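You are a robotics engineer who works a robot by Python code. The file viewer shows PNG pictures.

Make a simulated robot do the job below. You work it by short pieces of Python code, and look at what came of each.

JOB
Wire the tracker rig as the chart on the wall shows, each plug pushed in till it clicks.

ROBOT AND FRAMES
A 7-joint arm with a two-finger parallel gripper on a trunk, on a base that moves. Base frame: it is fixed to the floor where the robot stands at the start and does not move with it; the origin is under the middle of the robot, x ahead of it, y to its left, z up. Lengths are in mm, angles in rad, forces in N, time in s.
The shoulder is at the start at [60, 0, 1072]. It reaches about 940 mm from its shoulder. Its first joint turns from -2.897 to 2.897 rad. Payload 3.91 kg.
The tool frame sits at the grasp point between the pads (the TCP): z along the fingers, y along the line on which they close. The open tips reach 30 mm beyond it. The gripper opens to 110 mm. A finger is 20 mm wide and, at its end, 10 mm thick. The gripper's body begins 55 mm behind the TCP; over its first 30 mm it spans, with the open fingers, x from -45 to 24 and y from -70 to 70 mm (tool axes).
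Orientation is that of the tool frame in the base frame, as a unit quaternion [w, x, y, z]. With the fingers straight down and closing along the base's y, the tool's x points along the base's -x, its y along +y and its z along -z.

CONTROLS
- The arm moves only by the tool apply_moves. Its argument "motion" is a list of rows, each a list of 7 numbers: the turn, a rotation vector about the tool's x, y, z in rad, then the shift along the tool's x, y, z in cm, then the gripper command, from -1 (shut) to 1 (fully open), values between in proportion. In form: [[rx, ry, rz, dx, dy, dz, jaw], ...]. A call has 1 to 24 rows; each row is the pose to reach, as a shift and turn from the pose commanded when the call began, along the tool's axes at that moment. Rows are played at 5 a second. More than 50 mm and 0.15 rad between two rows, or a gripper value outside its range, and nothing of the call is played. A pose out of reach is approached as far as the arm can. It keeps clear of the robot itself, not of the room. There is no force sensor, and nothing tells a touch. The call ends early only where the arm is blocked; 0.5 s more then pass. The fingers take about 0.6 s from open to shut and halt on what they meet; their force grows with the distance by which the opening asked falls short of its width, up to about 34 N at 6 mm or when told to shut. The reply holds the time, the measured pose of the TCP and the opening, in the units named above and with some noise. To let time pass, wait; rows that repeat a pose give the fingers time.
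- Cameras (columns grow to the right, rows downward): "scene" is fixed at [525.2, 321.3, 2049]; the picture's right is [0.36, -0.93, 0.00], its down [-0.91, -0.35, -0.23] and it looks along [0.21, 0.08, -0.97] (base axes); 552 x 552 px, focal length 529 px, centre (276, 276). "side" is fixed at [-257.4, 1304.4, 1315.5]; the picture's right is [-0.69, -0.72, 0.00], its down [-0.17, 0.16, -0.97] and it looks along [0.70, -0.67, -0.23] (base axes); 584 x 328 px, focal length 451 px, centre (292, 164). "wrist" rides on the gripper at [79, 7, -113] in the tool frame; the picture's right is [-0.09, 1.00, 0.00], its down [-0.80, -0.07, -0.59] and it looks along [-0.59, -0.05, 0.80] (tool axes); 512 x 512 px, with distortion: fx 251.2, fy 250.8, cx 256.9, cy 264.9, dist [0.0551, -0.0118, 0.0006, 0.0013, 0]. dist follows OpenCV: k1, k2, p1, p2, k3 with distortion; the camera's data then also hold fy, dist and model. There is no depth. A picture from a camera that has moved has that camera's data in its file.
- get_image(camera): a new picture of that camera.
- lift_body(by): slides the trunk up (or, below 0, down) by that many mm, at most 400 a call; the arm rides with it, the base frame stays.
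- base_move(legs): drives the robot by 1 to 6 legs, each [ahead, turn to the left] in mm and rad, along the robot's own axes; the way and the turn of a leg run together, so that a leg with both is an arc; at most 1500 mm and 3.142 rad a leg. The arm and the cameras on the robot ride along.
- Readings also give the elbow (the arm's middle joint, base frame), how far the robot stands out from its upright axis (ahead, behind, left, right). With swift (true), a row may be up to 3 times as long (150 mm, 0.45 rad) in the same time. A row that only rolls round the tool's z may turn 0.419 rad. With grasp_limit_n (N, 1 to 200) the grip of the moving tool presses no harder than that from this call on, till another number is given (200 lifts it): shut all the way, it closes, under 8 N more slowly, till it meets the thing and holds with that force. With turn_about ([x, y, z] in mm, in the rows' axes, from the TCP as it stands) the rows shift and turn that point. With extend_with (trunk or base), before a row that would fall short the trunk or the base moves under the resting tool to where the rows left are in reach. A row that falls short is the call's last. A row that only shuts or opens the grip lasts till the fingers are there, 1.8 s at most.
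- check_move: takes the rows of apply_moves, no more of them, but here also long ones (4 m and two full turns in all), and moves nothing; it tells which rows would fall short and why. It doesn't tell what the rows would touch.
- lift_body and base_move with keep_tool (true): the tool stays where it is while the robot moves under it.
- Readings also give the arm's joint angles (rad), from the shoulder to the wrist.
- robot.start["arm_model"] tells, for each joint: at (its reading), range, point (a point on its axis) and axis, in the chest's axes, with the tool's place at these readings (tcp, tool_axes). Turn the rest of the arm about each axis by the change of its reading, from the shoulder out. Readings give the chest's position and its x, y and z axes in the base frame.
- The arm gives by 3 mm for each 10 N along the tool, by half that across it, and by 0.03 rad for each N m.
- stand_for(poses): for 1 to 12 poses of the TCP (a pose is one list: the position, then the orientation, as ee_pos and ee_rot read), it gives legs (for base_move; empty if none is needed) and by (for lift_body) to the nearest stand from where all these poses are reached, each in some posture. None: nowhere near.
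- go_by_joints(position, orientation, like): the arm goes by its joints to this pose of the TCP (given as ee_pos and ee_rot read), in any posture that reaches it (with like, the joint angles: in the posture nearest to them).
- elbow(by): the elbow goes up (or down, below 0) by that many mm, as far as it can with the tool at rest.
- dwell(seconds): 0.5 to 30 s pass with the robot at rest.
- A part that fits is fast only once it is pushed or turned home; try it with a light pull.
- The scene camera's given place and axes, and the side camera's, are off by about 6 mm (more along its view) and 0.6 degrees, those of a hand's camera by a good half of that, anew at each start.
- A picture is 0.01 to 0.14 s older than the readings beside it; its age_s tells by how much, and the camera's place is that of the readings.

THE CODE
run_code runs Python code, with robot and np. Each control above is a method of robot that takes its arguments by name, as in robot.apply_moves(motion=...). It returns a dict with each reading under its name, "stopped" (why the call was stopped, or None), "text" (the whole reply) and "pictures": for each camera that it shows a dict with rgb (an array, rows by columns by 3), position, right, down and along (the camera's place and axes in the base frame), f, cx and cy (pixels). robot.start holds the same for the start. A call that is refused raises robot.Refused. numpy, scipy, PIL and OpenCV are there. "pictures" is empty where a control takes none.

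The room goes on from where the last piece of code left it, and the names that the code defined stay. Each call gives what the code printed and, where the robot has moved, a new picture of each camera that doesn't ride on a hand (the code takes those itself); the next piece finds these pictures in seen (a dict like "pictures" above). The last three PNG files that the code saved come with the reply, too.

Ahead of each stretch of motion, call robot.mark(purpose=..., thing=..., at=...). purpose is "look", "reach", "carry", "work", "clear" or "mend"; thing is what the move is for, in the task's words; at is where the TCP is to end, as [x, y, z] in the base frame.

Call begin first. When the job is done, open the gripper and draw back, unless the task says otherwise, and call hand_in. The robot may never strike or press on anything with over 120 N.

Request:
begin()

```text
The code runs in /workdir/runs/start0.
t: 0.0
ee_pos: [472.6, -84.1, 1170.4]
ee_rot: [-0.001, -0.001, 1.0, 0.0]
gripper_width: 110.1
joint angles: [0.305, 0.103, 0.113, 1.78, -0.012, 1.258, -0.188]
elbow: [135.6, -19.0, 1445.3]
trunk travel left (down, up): [-517.0, 93.0]
robot x, y, heading: [1.9, -1.5, 0.002]
stands out: [518.0, 250.0, 261.0, 258.0]
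chest position: [-1.1, 0.1, 1070.6]
chest axes: [[1.0, 0.0, 0.0], [0.0, 1.0, -0.0001], [0.0, 0.0001, 1.0]]
at 0 s; pictures: scene, side
```

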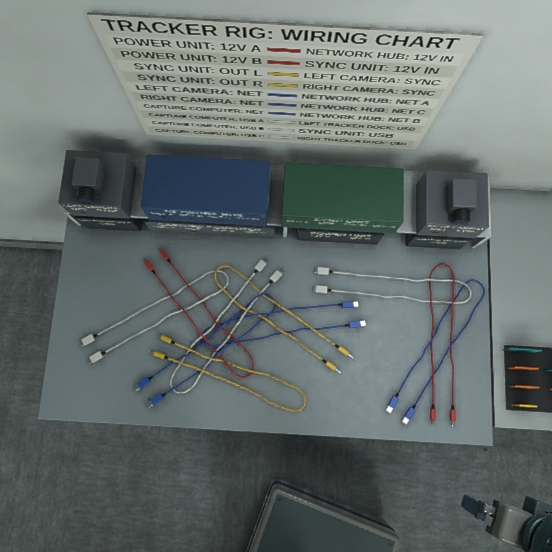

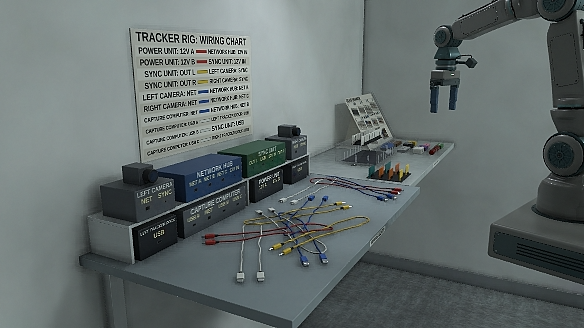

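```python
import cv2, json
from PIL import Image
s=robot.start
print({k:v for k,v in s.items() if k not in('pictures','text')})
print(s['text'])
for k,p in s['pictures'].items():
    print(k,{a:b for a,b in p.items() if a!='rgb'},p['rgb'].shape)
def save(im,name,scale=1,crop=None):
    if crop: im=im[crop[1]:crop[3],crop[0]:crop[2]]
    im=cv2.resize(np.ascontiguousarray(im),None,fx=scale,fy=scale,interpolation=cv2.INTER_CUBIC)
    Image.fromarray(im).save(name)
save(s['pictures']['scene']['rgb'],'a.png',3,(30,0,552,460))
save(s['pictures']['side']['rgb'],'b.png',4,(70,15,430,310))
w=robot.get_image(camera='wrist')
print(w.keys())
p=w['pictures']['wrist']
print({a:b for a,b in p.items() if a!='rgb'})
save(p['rgb'],'c.png',2)
```

```text
{'stopped': None, 't': 0.0, 'ee_pos': [472.6, -84.1, 1170.4], 'ee_rot': [-0.001, -0.001, 1.0, 0.0], 'gripper_width': 110.1, 'joint angles': [0.305, 0.103, 0.113, 1.78, -0.012, 1.258, -0.188], 'elbow': [135.6, -19.0, 1445.3], 'trunk travel left (down, up)': [-517.0, 93.0], 'robot x, y, heading': [1.9, -1.5, 0.002], 'stands out': [518.0, 250.0, 261.0, 258.0], 'chest position': [-1.1, 0.1, 1070.6], 'chest axes': [[1.0, 0.0, 0.0], [0.0, 1.0, -0.0001], [0.0, 0.0001, 1.0]], 'arm_model': {'at': [0.30526, 0.10297, 0.11292, 1.78076, -0.01239, 1.25838, -0.18867], 'range': [[-2.86234, 2.86234], [-1.46608, 2.05949], [-2.56563, 2.56563], [0.03491, 2.56563], [-2.86234, 2.86234], [-2.00713, 2.00713], [-3.00197, 3.00197]], 'point': [[60.0, 0.0, -159.9], [60.0, -0.1, 0.1], [71.1, -3.6, 113.5], [134.1, -19.0, 374.2], [250.1, -41.6, 375.8], [472.6, -84.2, 302.7], [472.6, -84.2, 232.7]], 'axis': [[0.0, 0.0001, -1.0], [0.3006, 0.9538, 0.0001], [0.0979, -0.0309, 0.9947], [0.1917, 0.9814, 0.0116], [0.9347, -0.1789, -0.3071], [0.188, 0.9822, -0.0002], [0.0002,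 -0.0002, -1.0]], 'slides': [False, False, False, False, False, False, False], 'tcp': [472.6, -84.3, 97.7], 'tool_axes': [[-1.0, 0.0004, -0.0002], [0.0004, 1.0, -0.0002], [0.0002, -0.0002, -1.0]]}}
t: 0.0
ee_pos: [472.6, -84.1, 1170.4]
ee_rot: [-0.001, -0.001, 1.0, 0.0]
gripper_width: 110.1
joint angles: [0.305, 0.103, 0.113, 1.78, -0.012, 1.258, -0.188]
elbow: [135.6, -19.0, 1445.3]
trunk travel left (down, up): [-517.0, 93.0]
robot x, y, heading: [1.9, -1.5, 0.002]
stands out: [518.0, 250.0, 261.0, 258.0]
chest position: [-1.1, 0.1, 1070.6]
chest axes: [[1.0, 0.0, 0.0], [0.0, 1.0, -0.0001], [0.0, 0.0001, 1.0]]
scene {'position': array([ 525.2,  321.3, 2049. ]), 'right': array([ 0.3618, -0.9322,  0.    ]), 'down': array([-0.9083, -0.3525, -0.2254]), 'along': array([ 0.2101,  0.0815, -0.9743]), 'f': 528.9, 'cx': 276.0, 'cy': 276.0, 'age_s': 0.119} (552, 552, 3)
wrist {'position': array([ 393.1,  -76.8, 1281.4]), 'right': array([ 8.670e-02,  9.963e-01, -4.000e-04]), 'down': array([ 0.8012, -0.0695,  0.5944]), 'along': array([ 0.5922, -0.0518, -0.8041]), 'f': 251.2, 'cx': 256.9, 'cy': 264.9, 'fy': 250.8, 'dist': array([ 0.0551, -0.0118,  0.0006,  0.0013,  0.    ]), 'model': 'radial', 'age_s': 0.049} (512, 512, 3)
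side {'position': array([-257.4, 1304.4, 1315.5]), 'right': array([-0.6918, -0.7221,  0.    ]), 'down': array([-0.1663,  0.1593, -0.9731]), 'along': array([ 0.7027, -0.6732, -0.2303]), 'f': 450.6, 'cx': 292.0, 'cy': 164.0, 'age_s': 0.075} (328, 584, 3)
dict_keys(['stopped', 'text', 'taken', 'pictures'])
{'position': array([ 393.1,  -76.8, 1281.4]), 'right': array([ 8.670e-02,  9.963e-01, -4.000e-04]), 'down': array([ 0.8012, -0.0695,  0.5944]), 'along': array([ 0.5922, -0.0518, -0.8041]), 'f': 251.2, 'cx': 256.9, 'cy': 264.9, 'fy': 250.8, 'dist': array([ 0.0551, -0.0118,  0.0006,  0.0013,  0.    ]), 'model': 'radial', 'age_s': 0.049}
at 0 s; pictures: a.png, b.png, c.png
```

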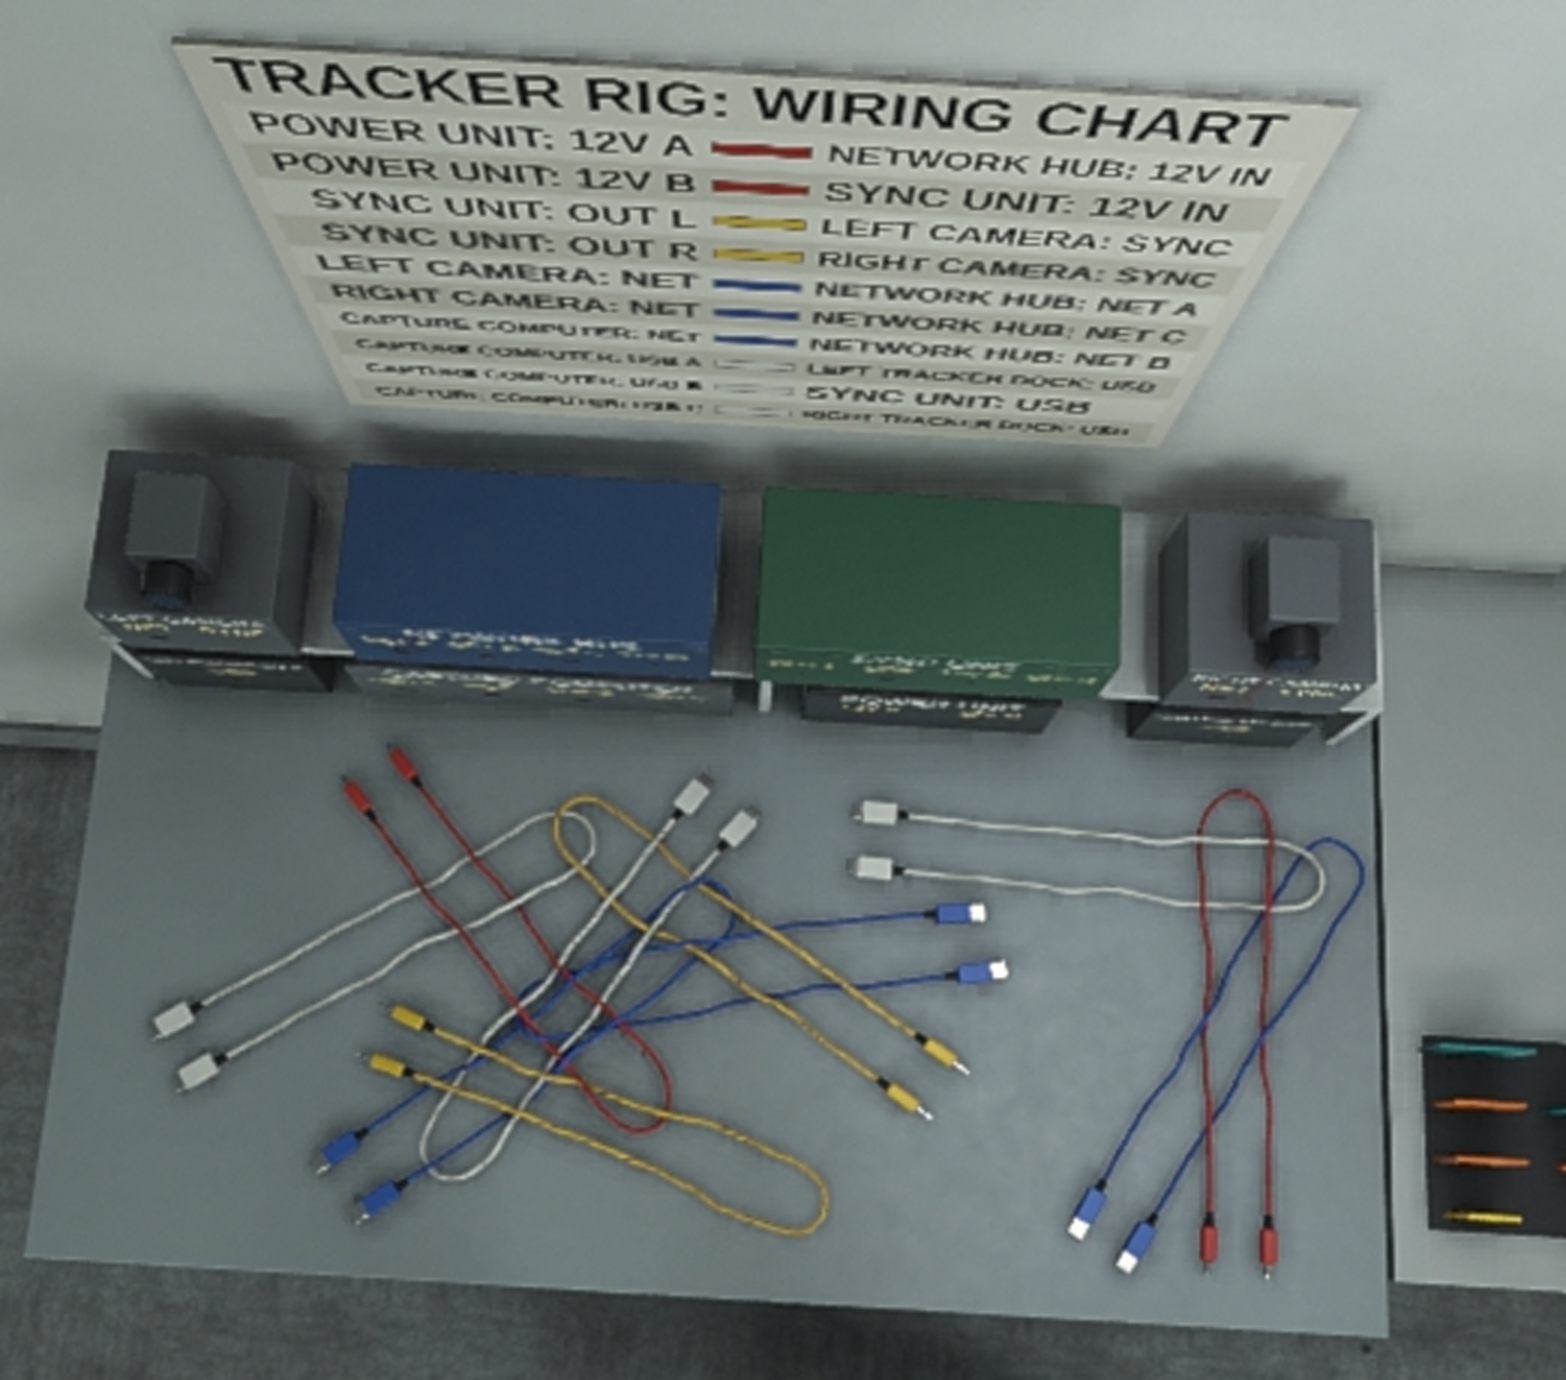

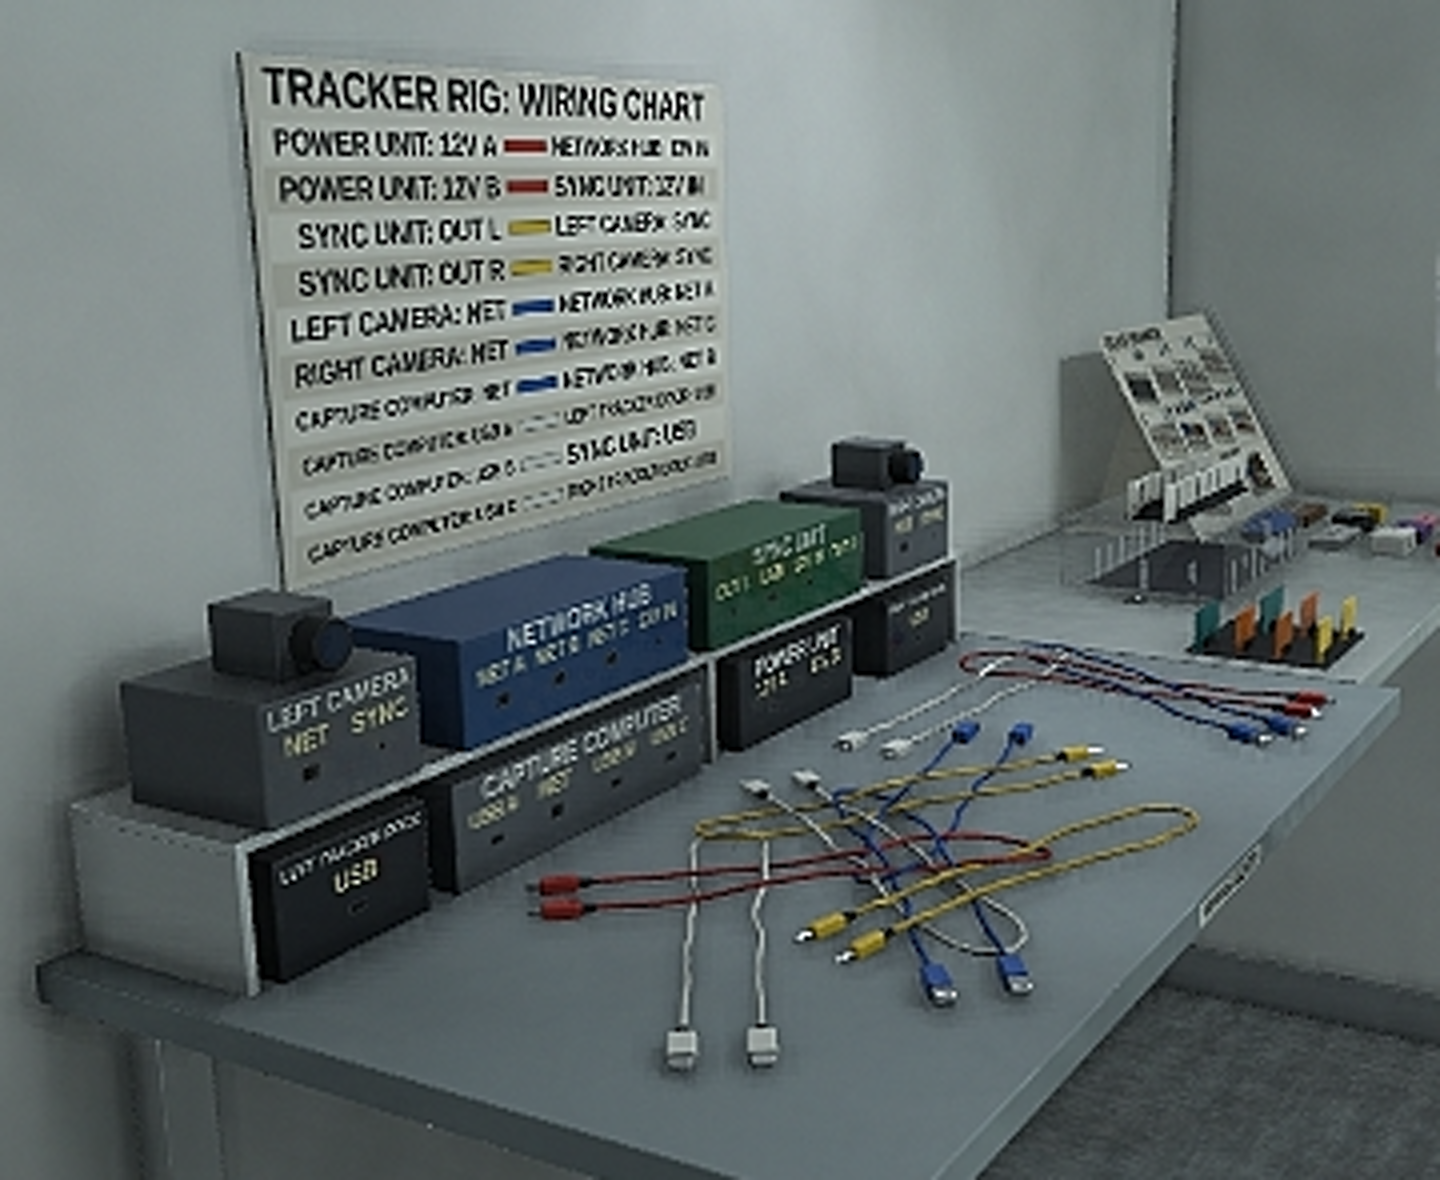

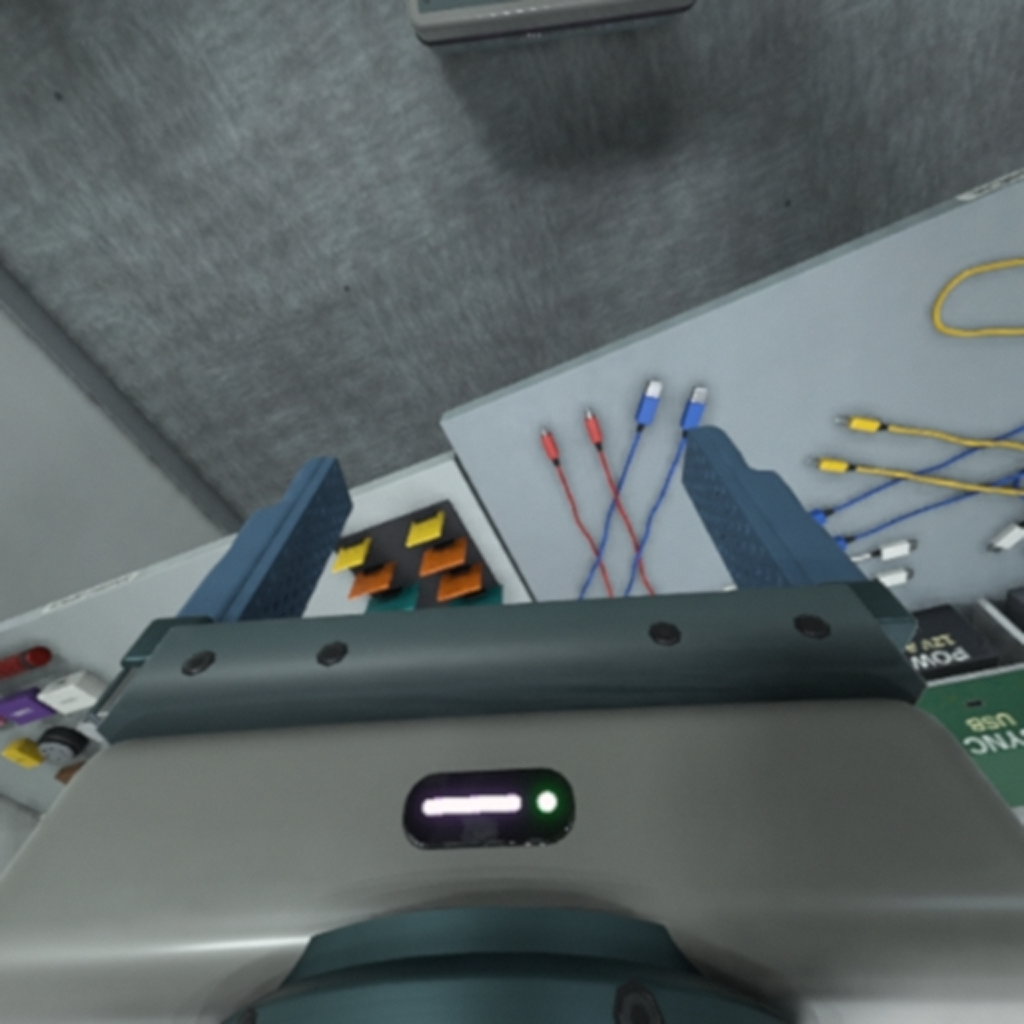

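```python
import time
from scipy.spatial.transform import Rotation as Rot
from scipy.optimize import least_squares
np.set_printoptions(precision=2,suppress=True,linewidth=160)
def camR(c): return np.array([c['right'],c['down'],c['along']]).T
def ray(c,px):
    px=np.array(px,float)
    if 'dist' in c:
        K=np.array([[c['f'],0,c['cx']],[0,c['fy'],c['cy']],[0,0,1]])
        n=cv2.undistortPoints(px.reshape(1,1,2),K,np.array(c['dist'])).ravel()
    else: n=(px-[c['cx'],c['cy']])/c['f']
    d=camR(c)@np.array([n[0],n[1],1]); return np.array(c['position'],float),d/np.linalg.norm(d)
def proj(c,P):
    P=np.array(P,float); q=(P-c['position'])@camR(c)
    n=q[...,:2]/q[...,2:3]
    if 'dist' in c:
        k1,k2,p1,p2,k3=c['dist']; x=n[...,0];y=n[...,1];r=x*x+y*y
        f=1+k1*r+k2*r*r
        xd=x*f+2*p1*x*y+p2*(r+2*x*x); yd=y*f+p1*(r+2*y*y)+2*p2*x*y
        return np.stack([xd*c['f']+c['cx'],yd*c['fy']+c['cy']],-1)
    return n*c['f']+[c['cx'],c['cy']]
def tri(obs):
    A=np.zeros((3,3));b=np.zeros(3);R=[]
    for c,px in obs:
        o,d=ray(c,px);M=np.eye(3)-np.outer(d,d);A+=M;b+=M@o;R.append((o,M))
    P=np.linalg.solve(A,b); return P,[round(float(np.linalg.norm(M@(P-o))),1) for o,M in R]
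def onz(c,px,z):
    o,d=ray(c,px); return o+d*(z-o[2])/d[2]
SC=s['pictures']['scene'];SD=s['pictures']['side'];W0=p
sc=lambda x,y:(x/3*1566/1566+30-.5,y/3-.5)
sd=lambda x,y:(x/4+70-.5,y/4+15-.5)
pairs={'white1':((173,1019),(682,1047)),'white1b':((198,1071),(762,1042)),'red':((358,797),(562,908)),'redb':((403,765),(560,885)),
'yel':((408,1017),(826,926)),'yelb':((387,1065),(868,944)),'blue':((341,1148),(936,980)),'blueb':((379,1200),(1012,970)),
'w3':((880,812),(852,740)),'tblFR':((1388,1337),(1398,690)),'chartTL':((173,38),(243,52)),'chartTR':((1358,105),(722,85)),
'hubTL':((335,620),(458,642)),'hubTR':((714,642),(686,568)),'syncTL':((757,648),(708,562)),'syncTR':((1120,668),(860,510)),'lcTL':((87,608),(258,703)),'lcTR':((272,618),(415,657)),'rcTR':((1378,680),(948,485))}
for k,(a,b) in pairs.items(): print(k,*tri([(SC,sc(*a)),(SD,sd(*b))]))
```

```text
white1 [486.63 761.9  846.44] [8.2, 8.2]
white1b [458.34 727.56 847.43] [7.8, 7.8]
red [694.96 701.76 847.59] [8.7, 8.7]
redb [731.23 679.55 846.76] [9.1, 9.1]
yel [551.93 596.97 847.37] [8.3, 8.3]
yelb [512.99 596.97 847.49] [8.5, 8.5]
blue [445.12 604.26 848.36] [7.9, 7.9]
blueb [421.23 562.93 849.2 ] [7.4, 7.4]
w3 [830.79 318.78 845.5 ] [8.8, 8.8]
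tblFR [ 595.33 -160.49  840.25] [9.5, 9.5]
chartTL [ 926.44  762.56 1395.26] [5.6, 5.6]
chartTR [1096.21  227.45 1394.67] [4.5, 4.5]
hubTL [ 781.11  715.58 1014.37] [7.1, 7.1]
hubTR [ 860.03  466.4  1013.91] [7.6, 7.6]
syncTL [ 867.4   437.93 1013.07] [6.9, 6.9]
syncTR [ 943.41  201.31 1014.2 ] [6.7, 6.7]
lcTL [ 727.57  877.73 1017.26] [6.1, 6.1]
lcTR [ 766.44  755.98 1014.8 ] [7.5, 7.5]
rcTR [ 999.07   32.02 1010.5 ] [8.8, 8.8]
at 0 s; pictures: none, as the robot has not moved
```

```python
def grab(cam,n=1):
    ps=[robot.get_image(camera=cam)['pictures'][cam] for _ in range(n)]
    c=dict(ps[-1]); c['f32']=np.mean([q['rgb'].astype(np.float32) for q in ps],0); c['rgb']=np.clip(c['f32']+.5,0,255).astype(np.uint8)
    c['position']=np.mean([q['position'] for q in ps],0)
    for k in('right','down','along'): c[k]=np.mean([q[k] for q in ps],0)
    return c
SC=grab('scene',8);SD=grab('side',8)
def show(c,name,crop=None,scale=4,gain=1.0,gamma=1.0,pts=None,grid=0):
    im=c['f32'] if isinstance(c,dict) and 'f32' in c else (c['rgb'] if isinstance(c,dict) else c).astype(np.float32)
    x0,y0=0,0
    if crop: x0,y0=int(crop[0]),int(crop[1]); im=im[y0:int(crop[3]),x0:int(crop[2])]
    im=255*np.clip(im/255*gain,0,1)**gamma
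    im=cv2.resize(np.ascontiguousarray(im),None,fx=scale,fy=scale,interpolation=cv2.INTER_CUBIC)
    im=np.ascontiguousarray(np.clip(im,0,255).astype(np.uint8))
    T=lambda p:(int(round(((p[0]-x0+.5)*scale-.5)*16)),int(round(((p[1]-y0+.5)*scale-.5)*16)))
    if grid:
        for gx in range((x0//grid+1)*grid,x0+im.shape[1]//scale,grid):
            X=T((gx,0))[0]//16; cv2.line(im,(X,0),(X,8),(255,255,0),1); cv2.putText(im,str(gx),(X-12,20),0,.4,(255,255,0),1)
        for gy in range((y0//grid+1)*grid,y0+im.shape[0]//scale,grid):
            Y=T((0,gy))[1]//16; cv2.line(im,(0,Y),(8,Y),(255,255,0),1); cv2.putText(im,str(gy),(10,Y+4),0,.4,(255,255,0),1)
    for q in (pts or []):
        q=np.array(q)
        if q.ndim==1: cv2.circle(im,T(q),40,(255,0,255),1,cv2.LINE_AA,4)
        else:
            for a,b in zip(q[:-1],q[1:]): cv2.line(im,T(a),T(b),(0,255,0),1,cv2.LINE_AA,4)
    if name: Image.fromarray(im).save(name)
    return im
show(SD,'a.png',(120,130,320,270),8,gain=1.5,gamma=.8)
show(SC,'b.png',(120,235,380,425),6,gain=1.2)
show(SD,'c.png',(380,0,584,328),4,gain=1.4)
```

```text
at 0 s; pictures: a.png, b.png, c.png
```

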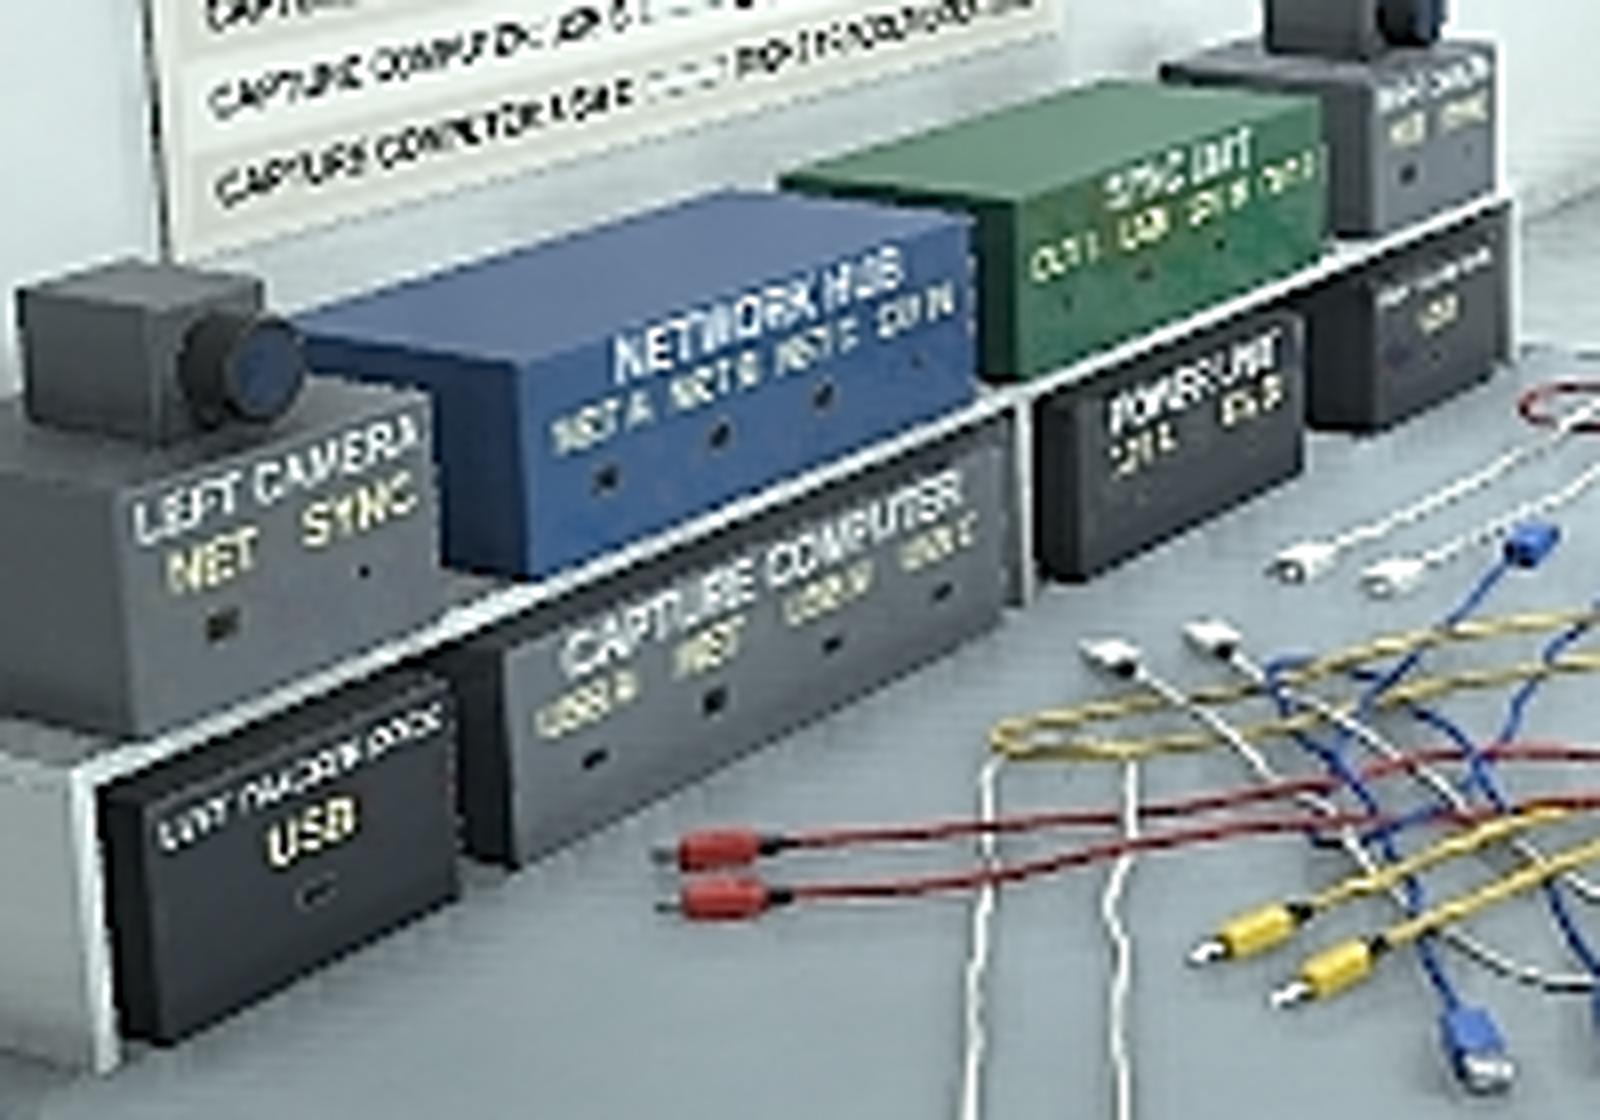

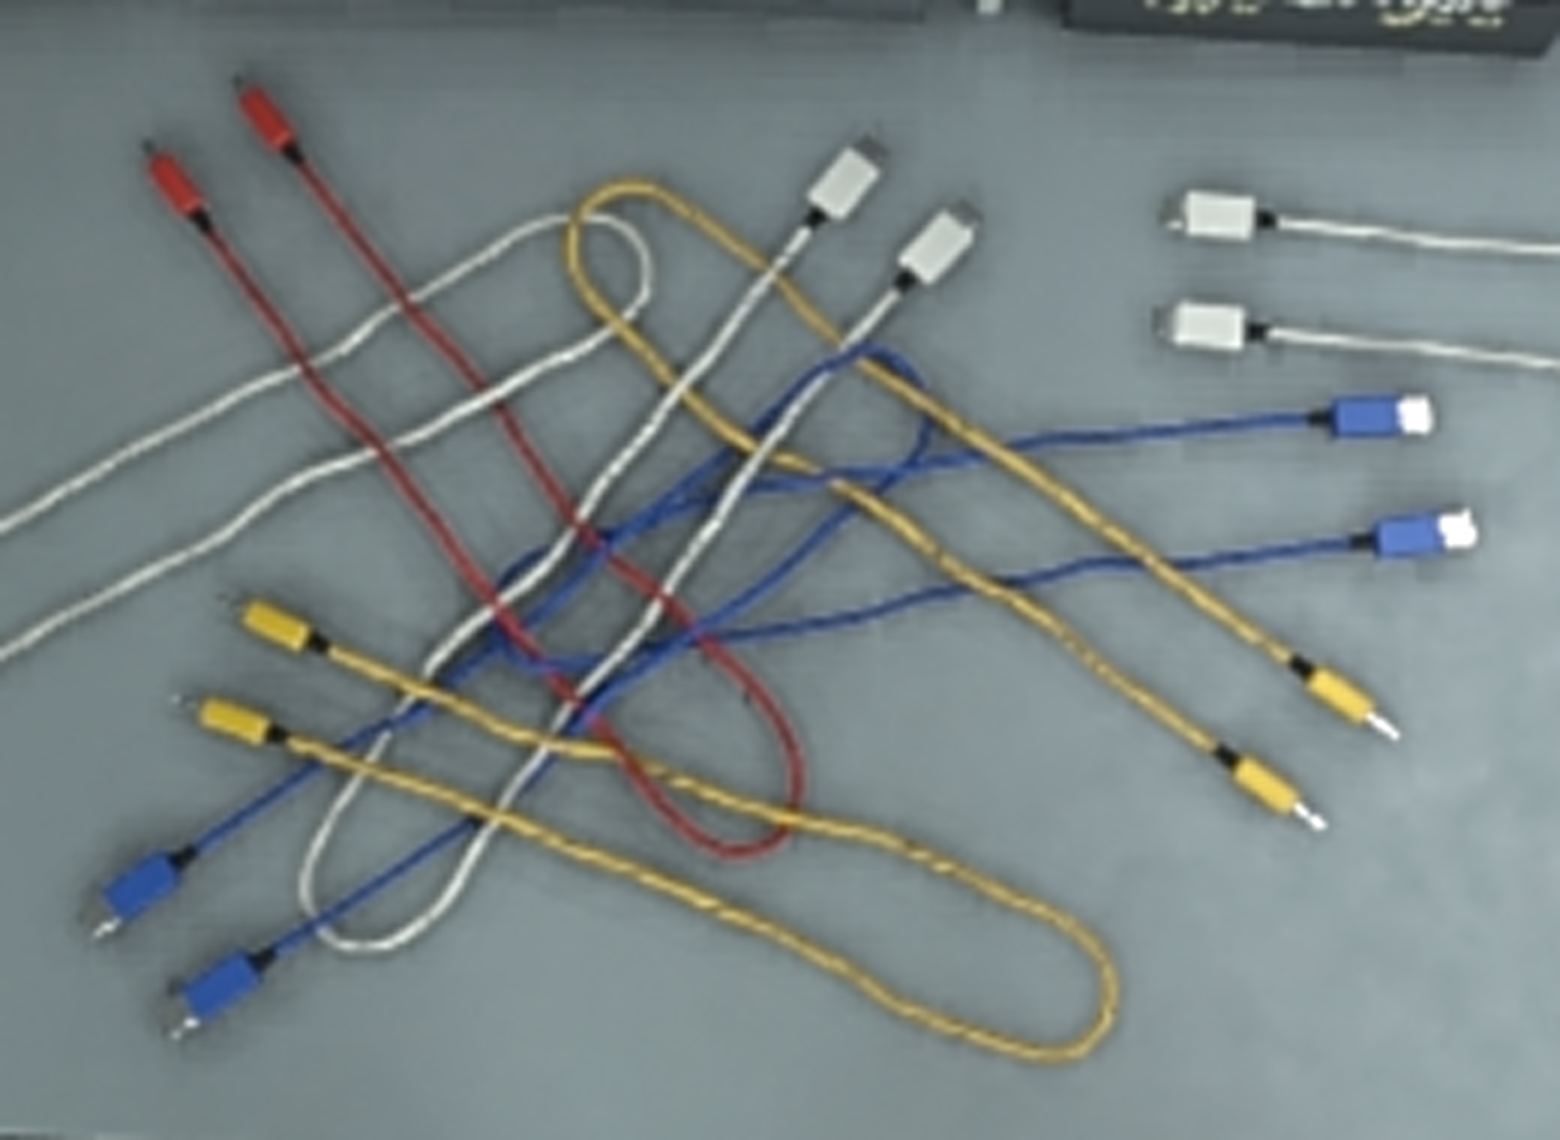

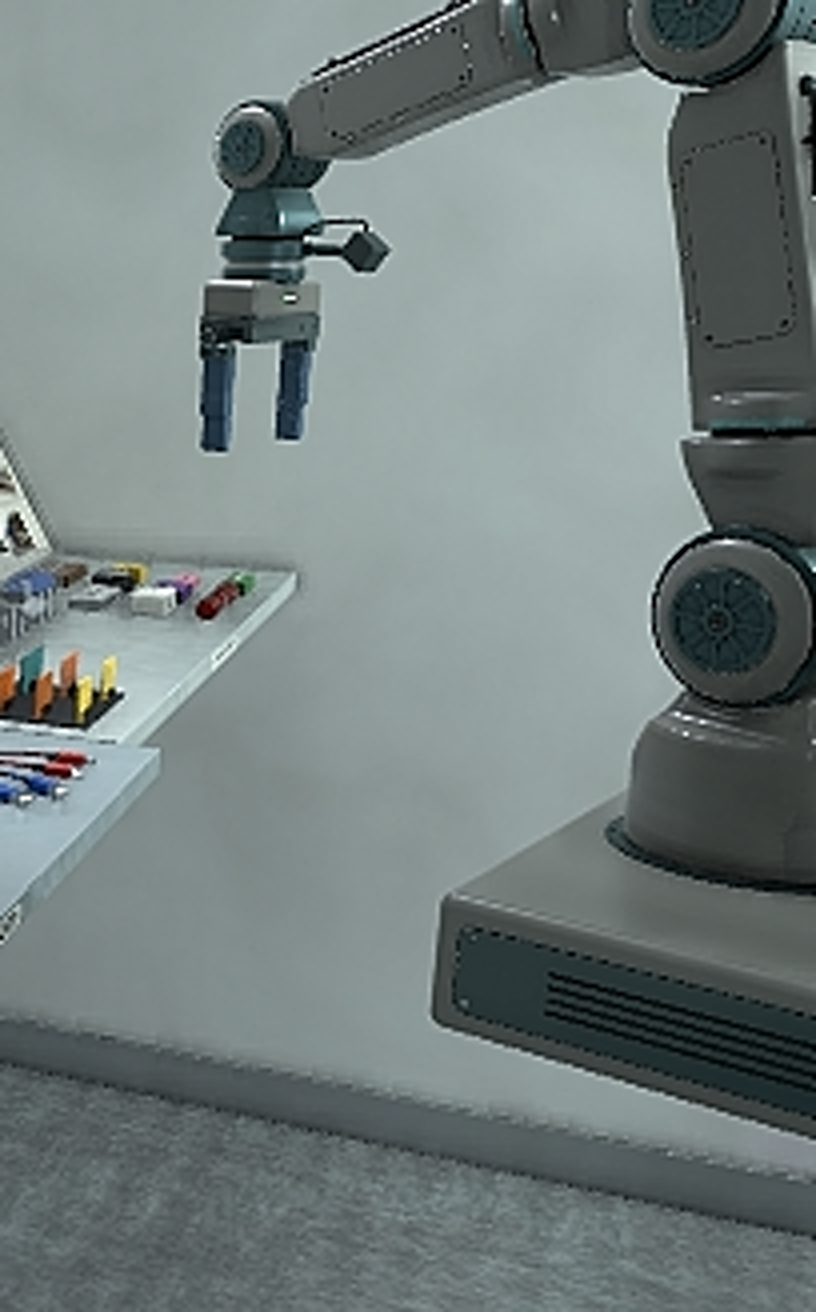

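```python
for i in range(5):
    w=robot.get_image(camera='wrist'); p=w['pictures']['wrist']; print(p['position'],p['right']*1000,p['along']*1000,w['taken'],w['text'])
print([m for m in dir(robot) if not m.startswith('_')])
r=robot.check_move(motion=[[0,0,0,0,0,1,1]]); print(r)
W0=grab('wrist',6)
show(W0,'a.png',(220,100,512,400),5)
```

```text
[ 393.1  -76.8 1281.4] [ 86.7 996.3  -0.4] [ 592.2  -51.8 -804.1]  taken
[ 393.1  -76.8 1281.4] [ 86.7 996.3  -0.4] [ 592.2  -51.8 -804.1]  taken
[ 393.1  -76.8 1281.4] [ 86.7 996.3  -0.4] [ 592.2  -51.8 -804.1]  taken
[ 393.1  -76.8 1281.4] [ 86.7 996.3  -0.4] [ 592.2  -51.8 -804.1]  taken
[ 393.1  -76.8 1281.4] [ 86.7 996.3  -0.4] [ 592.2  -51.8 -804.1]  taken
['Refused', 'start']
{'stopped': None, 'text': 'every row is in reach', 'every row is in reach': '', 'pictures': {}}
at 0 s; pictures: scene, side, a.png
```

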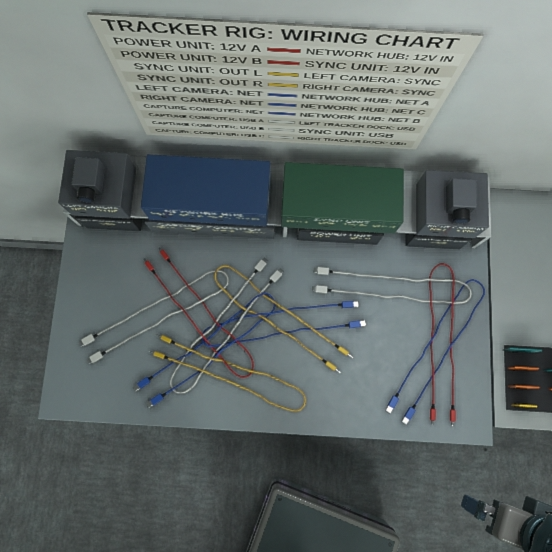

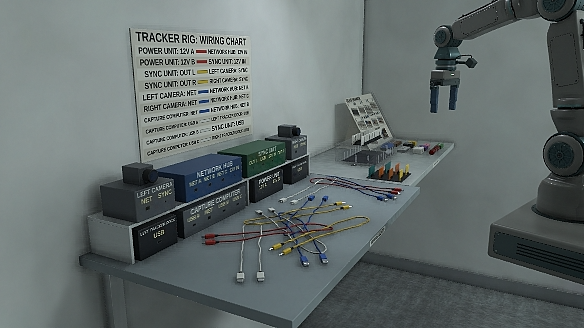

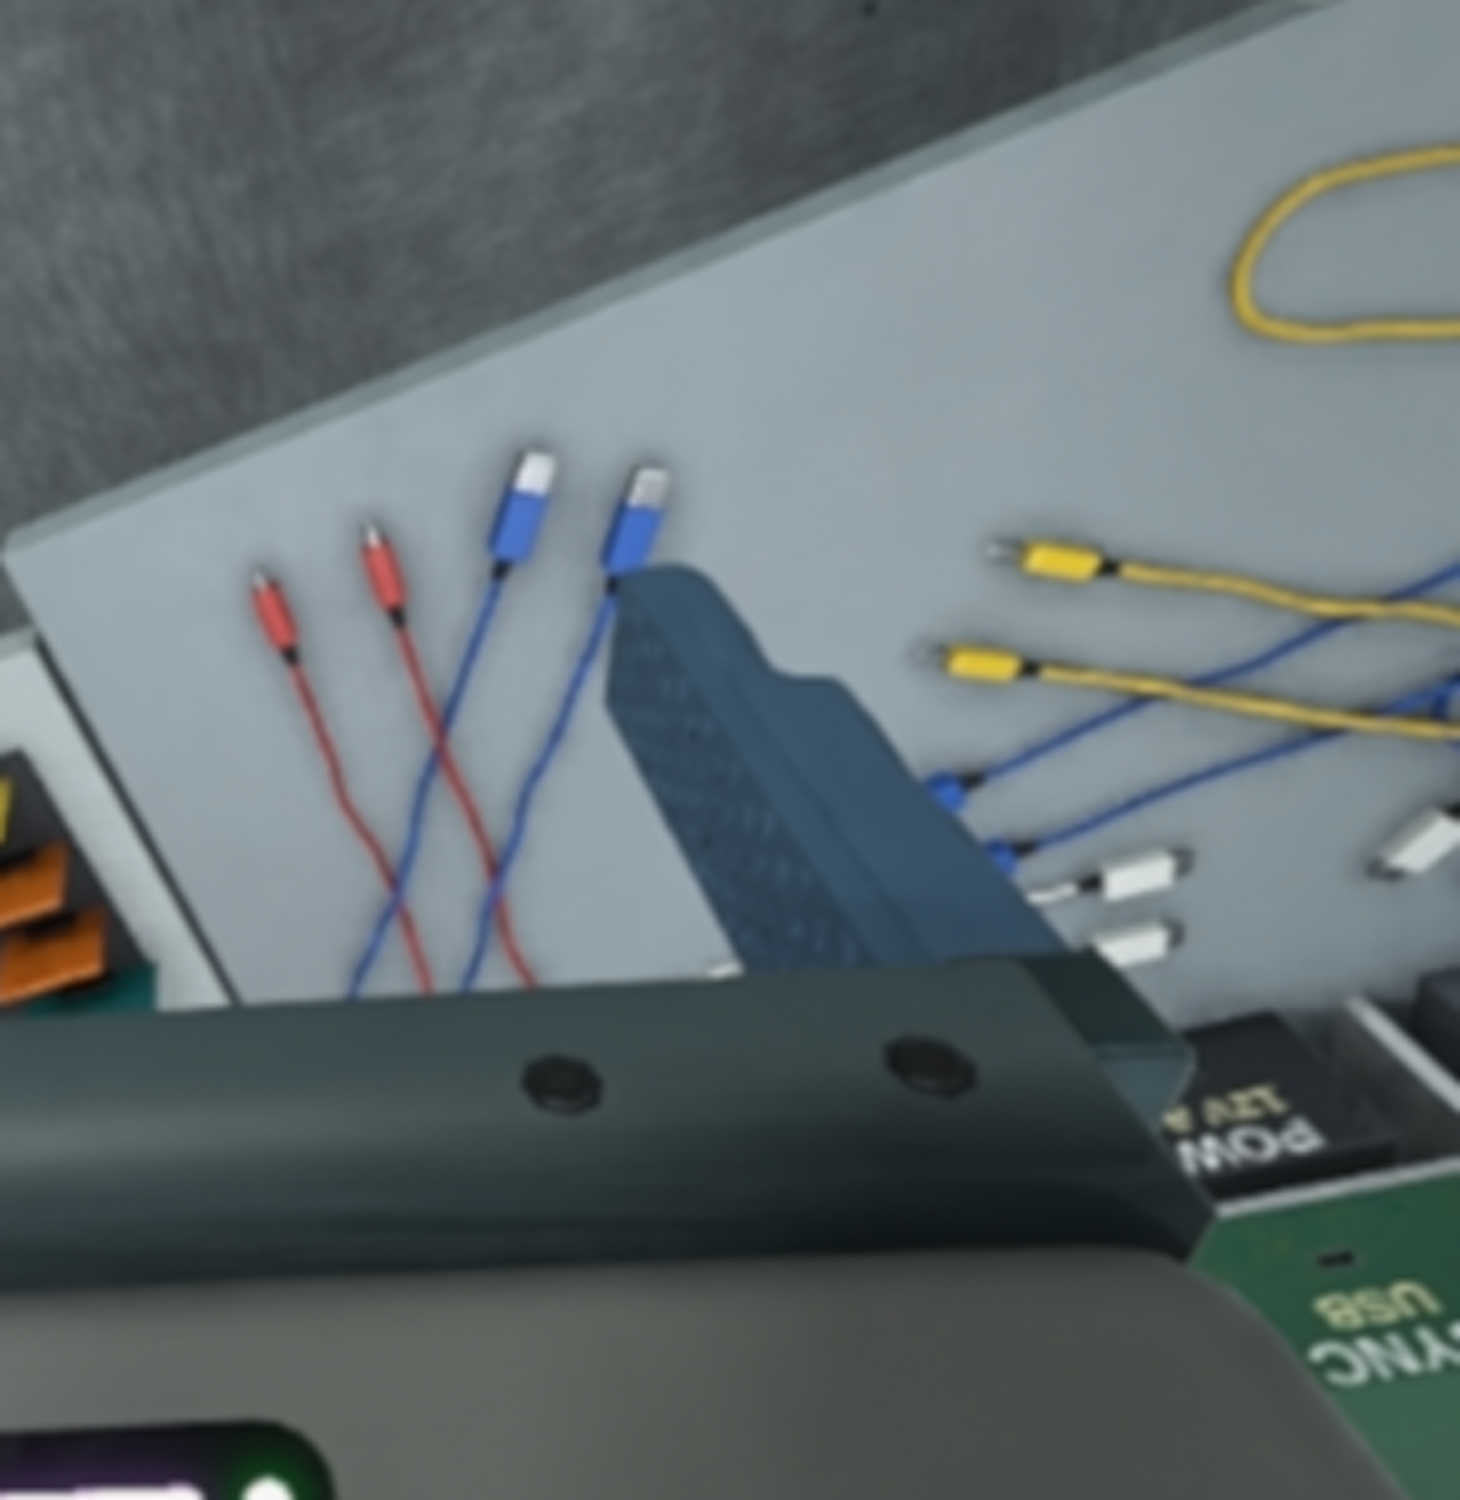

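```python
sc=lambda x,y:((x+.5)/3*1566/1566+30-.5,(y+.5)/3-.5)
sd=lambda x,y:((x+.5)/4+70-.5,(y+.5)/4+15-.5)
sd8=lambda x,y:((x+.5)/8+120-.5,(y+.5)/8+130-.5)
sdc=lambda x,y:((x+.5)/4+380-.5,(y+.5)/4-.5)
wr=lambda x,y:((x+.5)/5+220-.5,(y+.5)/5+100-.5)
OB={ 'W1a':dict(s=sc(173,1019),d=sd(682,1044)),'W1b':dict(s=sc(198,1071),d=sd(762,1040)),
'R1a':dict(s=sc(358,797),d=sd8(722,898)),'R1b':dict(s=sc(403,765),d=sd8(717,850)),
'Y1a':dict(s=sc(408,1017),d=sd8(1258,932)),'Y1b':dict(s=sc(387,1065),d=sd8(1337,968)),
'B1a':dict(s=sc(341,1148),d=sd(936,980)),'B1b':dict(s=sc(379,1200),d=sd(1012,970)),
'W2a':dict(s=sc(692,796),d=sd8(1108,655)),'W2b':dict(s=sc(738,828),d=sd8(1212,635)),
'W3a':dict(s=sc(880,812),d=sd8(1308,561)),'W3b':dict(s=sc(874,868),d=sd8(1397,576),w=wr(1137,875)),
'B2a':dict(s=sc(953,913),d=sd(964,733)),'B2b':dict(s=sc(975,972),d=sd(1019,735)),
'Y2a':dict(s=sc(941,1053),d=sd(1074,753),w=wr(984,665)),'Y2b':dict(s=sc(904,1097),d=sd(1100,769),w=wr(1062,562)),
'B3a':dict(s=sc(1090,1203),d=sd(1241,733)),'B3b':dict(s=sc(1141,1236),d=sd(1281,725),w=wr(520,527)),
'R2a':dict(s=sc(1209,1244),d=sd(1299,709),w=wr(385,577)),'R2b':dict(s=sc(1268,1247),d=sd(1308,698),w=wr(274,617)),
'tblFR':dict(s=sc(1388,1337),d=sd(1398,690),w=wr(8,552)),'syncUSB':dict(d=sd8(1147,272),w=wr(1335,1259))}
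for k in ['chartTL','chartTR','hubTL','hubTR','syncTL','syncTR','lcTL','lcTR','rcTR']: OB[k]=dict(s=sc(*pairs[k][0]),d=sd(*pairs[k][1]))
def adj(c,x):
    c=dict(c);R=Rot.from_rotvec(x[3:6]).as_matrix()
    c['position']=np.array(c['position'])+x[:3]
    for k in('right','down','along'): c[k]=R@c[k]
    return c
names=list(OB);C0=dict(s=SC,d=SD,w=W0)
P0=np.array([tri([(C0[c],v) for c,v in OB[k].items()])[0] for k in names])
def res(x):
    C={c:adj(C0[c],x[6*i:6*i+6]) for i,c in enumerate('sdw')};P=x[19:].reshape(-1,3);r=[]
    for i,k in enumerate(names):
        for c,v in OB[k].items(): r+=list((proj(C[c],P[i])-v)/.5)
        if i<20: r.append((P[i,2]-x[18])/1.)
    for i,sg in enumerate([1,1,.6]): r+=list(x[6*i:6*i+3]/(5*sg))+list(x[6*i+3:6*i+6]/(.007*sg))
    r+=list((proj(C['d'],[472.6,-84.1+60,1170.4-30])-sdc(215,449))/1.)+list((proj(C['d'],[472.6,-84.1-60,1170.4-30])-sdc(290,437))/1.)
    return np.array(r)
o=least_squares(res,np.r_[np.zeros(18),846,P0.ravel()],loss='soft_l1');x=o.x
print(x[:18].reshape(3,6)*[1,1,1,57,57,57],x[18],np.sqrt(np.mean(o.fun**2)),o.fun[-4:])
XS,XD=x[:6],x[6:12]
PB=dict(zip(names,x[19:].reshape(-1,3)))
pp=np.array([PB[k] for k in['hubTL','hubTR','syncTL','syncTR','lcTL','lcTR','rcTR']]);dd=np.linalg.svd(pp[:,:2]-pp[:,:2].mean(0))[2][1];dd*=np.sign(dd[0])
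PHI=np.arctan2(dd[1],dd[0]);print(np.degrees(PHI))
RT=Rot.from_euler('z',PHI).as_matrix()
for k in names: print(k,RT.T@PB[k])
SCa=adj(SC,XS);SDa=adj(SD,XD)
XP=np.mean((pp@RT)[:,0])
def onX(c,px,X):
    o,d=ray(c,px);o=RT.T@o;d=RT.T@d;return o+d*(X-o[0])/d[0]
so=dict(lcNET=(221,626),lcSYNC=(364,570),hubA=(606,479),hubB=(719,436),hubC=(823,398),hub12=(918,362),syL=(1068,302),syUSB=(1147,272),sy12=(1220,245),rcNET=(1409,173),rcSYNC=(1466,150),ldUSB=(316,892),ccA=(595,759),ccNET=(714,701),ccB=(832,643),ccC=(943,591))
for k,v in so.items(): print(k,onX(SDa,sd8(*v),XP))
```

```text
[[-1.03  0.11 -2.06 -0.34  0.52 -0.16]
 [-0.78  0.73 -7.01  0.13 -0.43  0.  ]
 [-0.04 -0.66  2.13  0.05 -0.15  0.02]] 844.7304044774257 0.434578077790076 [ 0.49  0.07 -0.2   0.1 ]
17.701517150816223
W1a [689.45 577.61 844.84]
W1b [652.19 553.69 845.01]
R1a [869.45 457.41 844.62]
R1b [897.21 425.18 844.58]
Y1a [700.81 400.53 844.7 ]
Y1b [664.42 412.73 844.67]
B1a [602.13 440.44 844.88]
B1b [566.84 408.25 845.17]
W2a [885.9  197.77 844.92]
W2b [862.1  160.21 845.1 ]
W3a [881.15  50.85 844.46]
W3b [836.47  53.44 844.35]
B2a [805.19  -8.15 844.61]
B2b [760.96 -26.09 844.51]
Y2a [698.86  -1.89 844.65]
Y2b [664.14  25.25 844.47]
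B3a [ 594.5  -115.52  844.67]
B3b [ 572.47 -152.9   844.7 ]
R2a [ 570.89 -203.66  845.14]
R2b [ 571.6  -247.58  844.6 ]
tblFR [ 511.59 -334.13  837.18]
syncUSB [951.75  59.71 963.02]
chartTL [1108.76  444.22 1392.02]
chartTR [1105.99 -116.11 1392.7 ]
hubTL [ 955.52  443.94 1011.38]
hubTR [ 954.91  182.6  1011.37]
syncTL [ 952.99  153.11 1010.52]
syncTR [ 952.89  -95.37 1012.16]
lcTL [ 953.73  614.58 1014.03]
lcTR [ 953.91  486.97 1011.8 ]
rcTR [ 955.22 -272.93 1008.83]
lcNET [954.17 580.7  961.7 ]
lcSYNC [954.17 520.63 962.27]
hubA [954.17 405.06 962.04]
hubB [954.17 343.92 962.11]
hubC [954.17 282.93 961.58]
hub12 [954.17 222.71 961.56]
syL [954.17 117.54 962.85]
syUSB [954.17  56.55 962.91]
sy12 [954.17  -3.74 962.64]
rcNET [ 954.17 -180.48  962.89]
rcSYNC [ 954.17 -240.59  963.62]
ldUSB [954.17 551.22 864.95]
ccA [954.17 418.97 864.88]
ccNET [954.17 354.14 865.32]
ccB [954.17 283.91 865.99]
ccC [954.17 211.75 865.63]
at 0 s; pictures: none, as the robot has not moved
```

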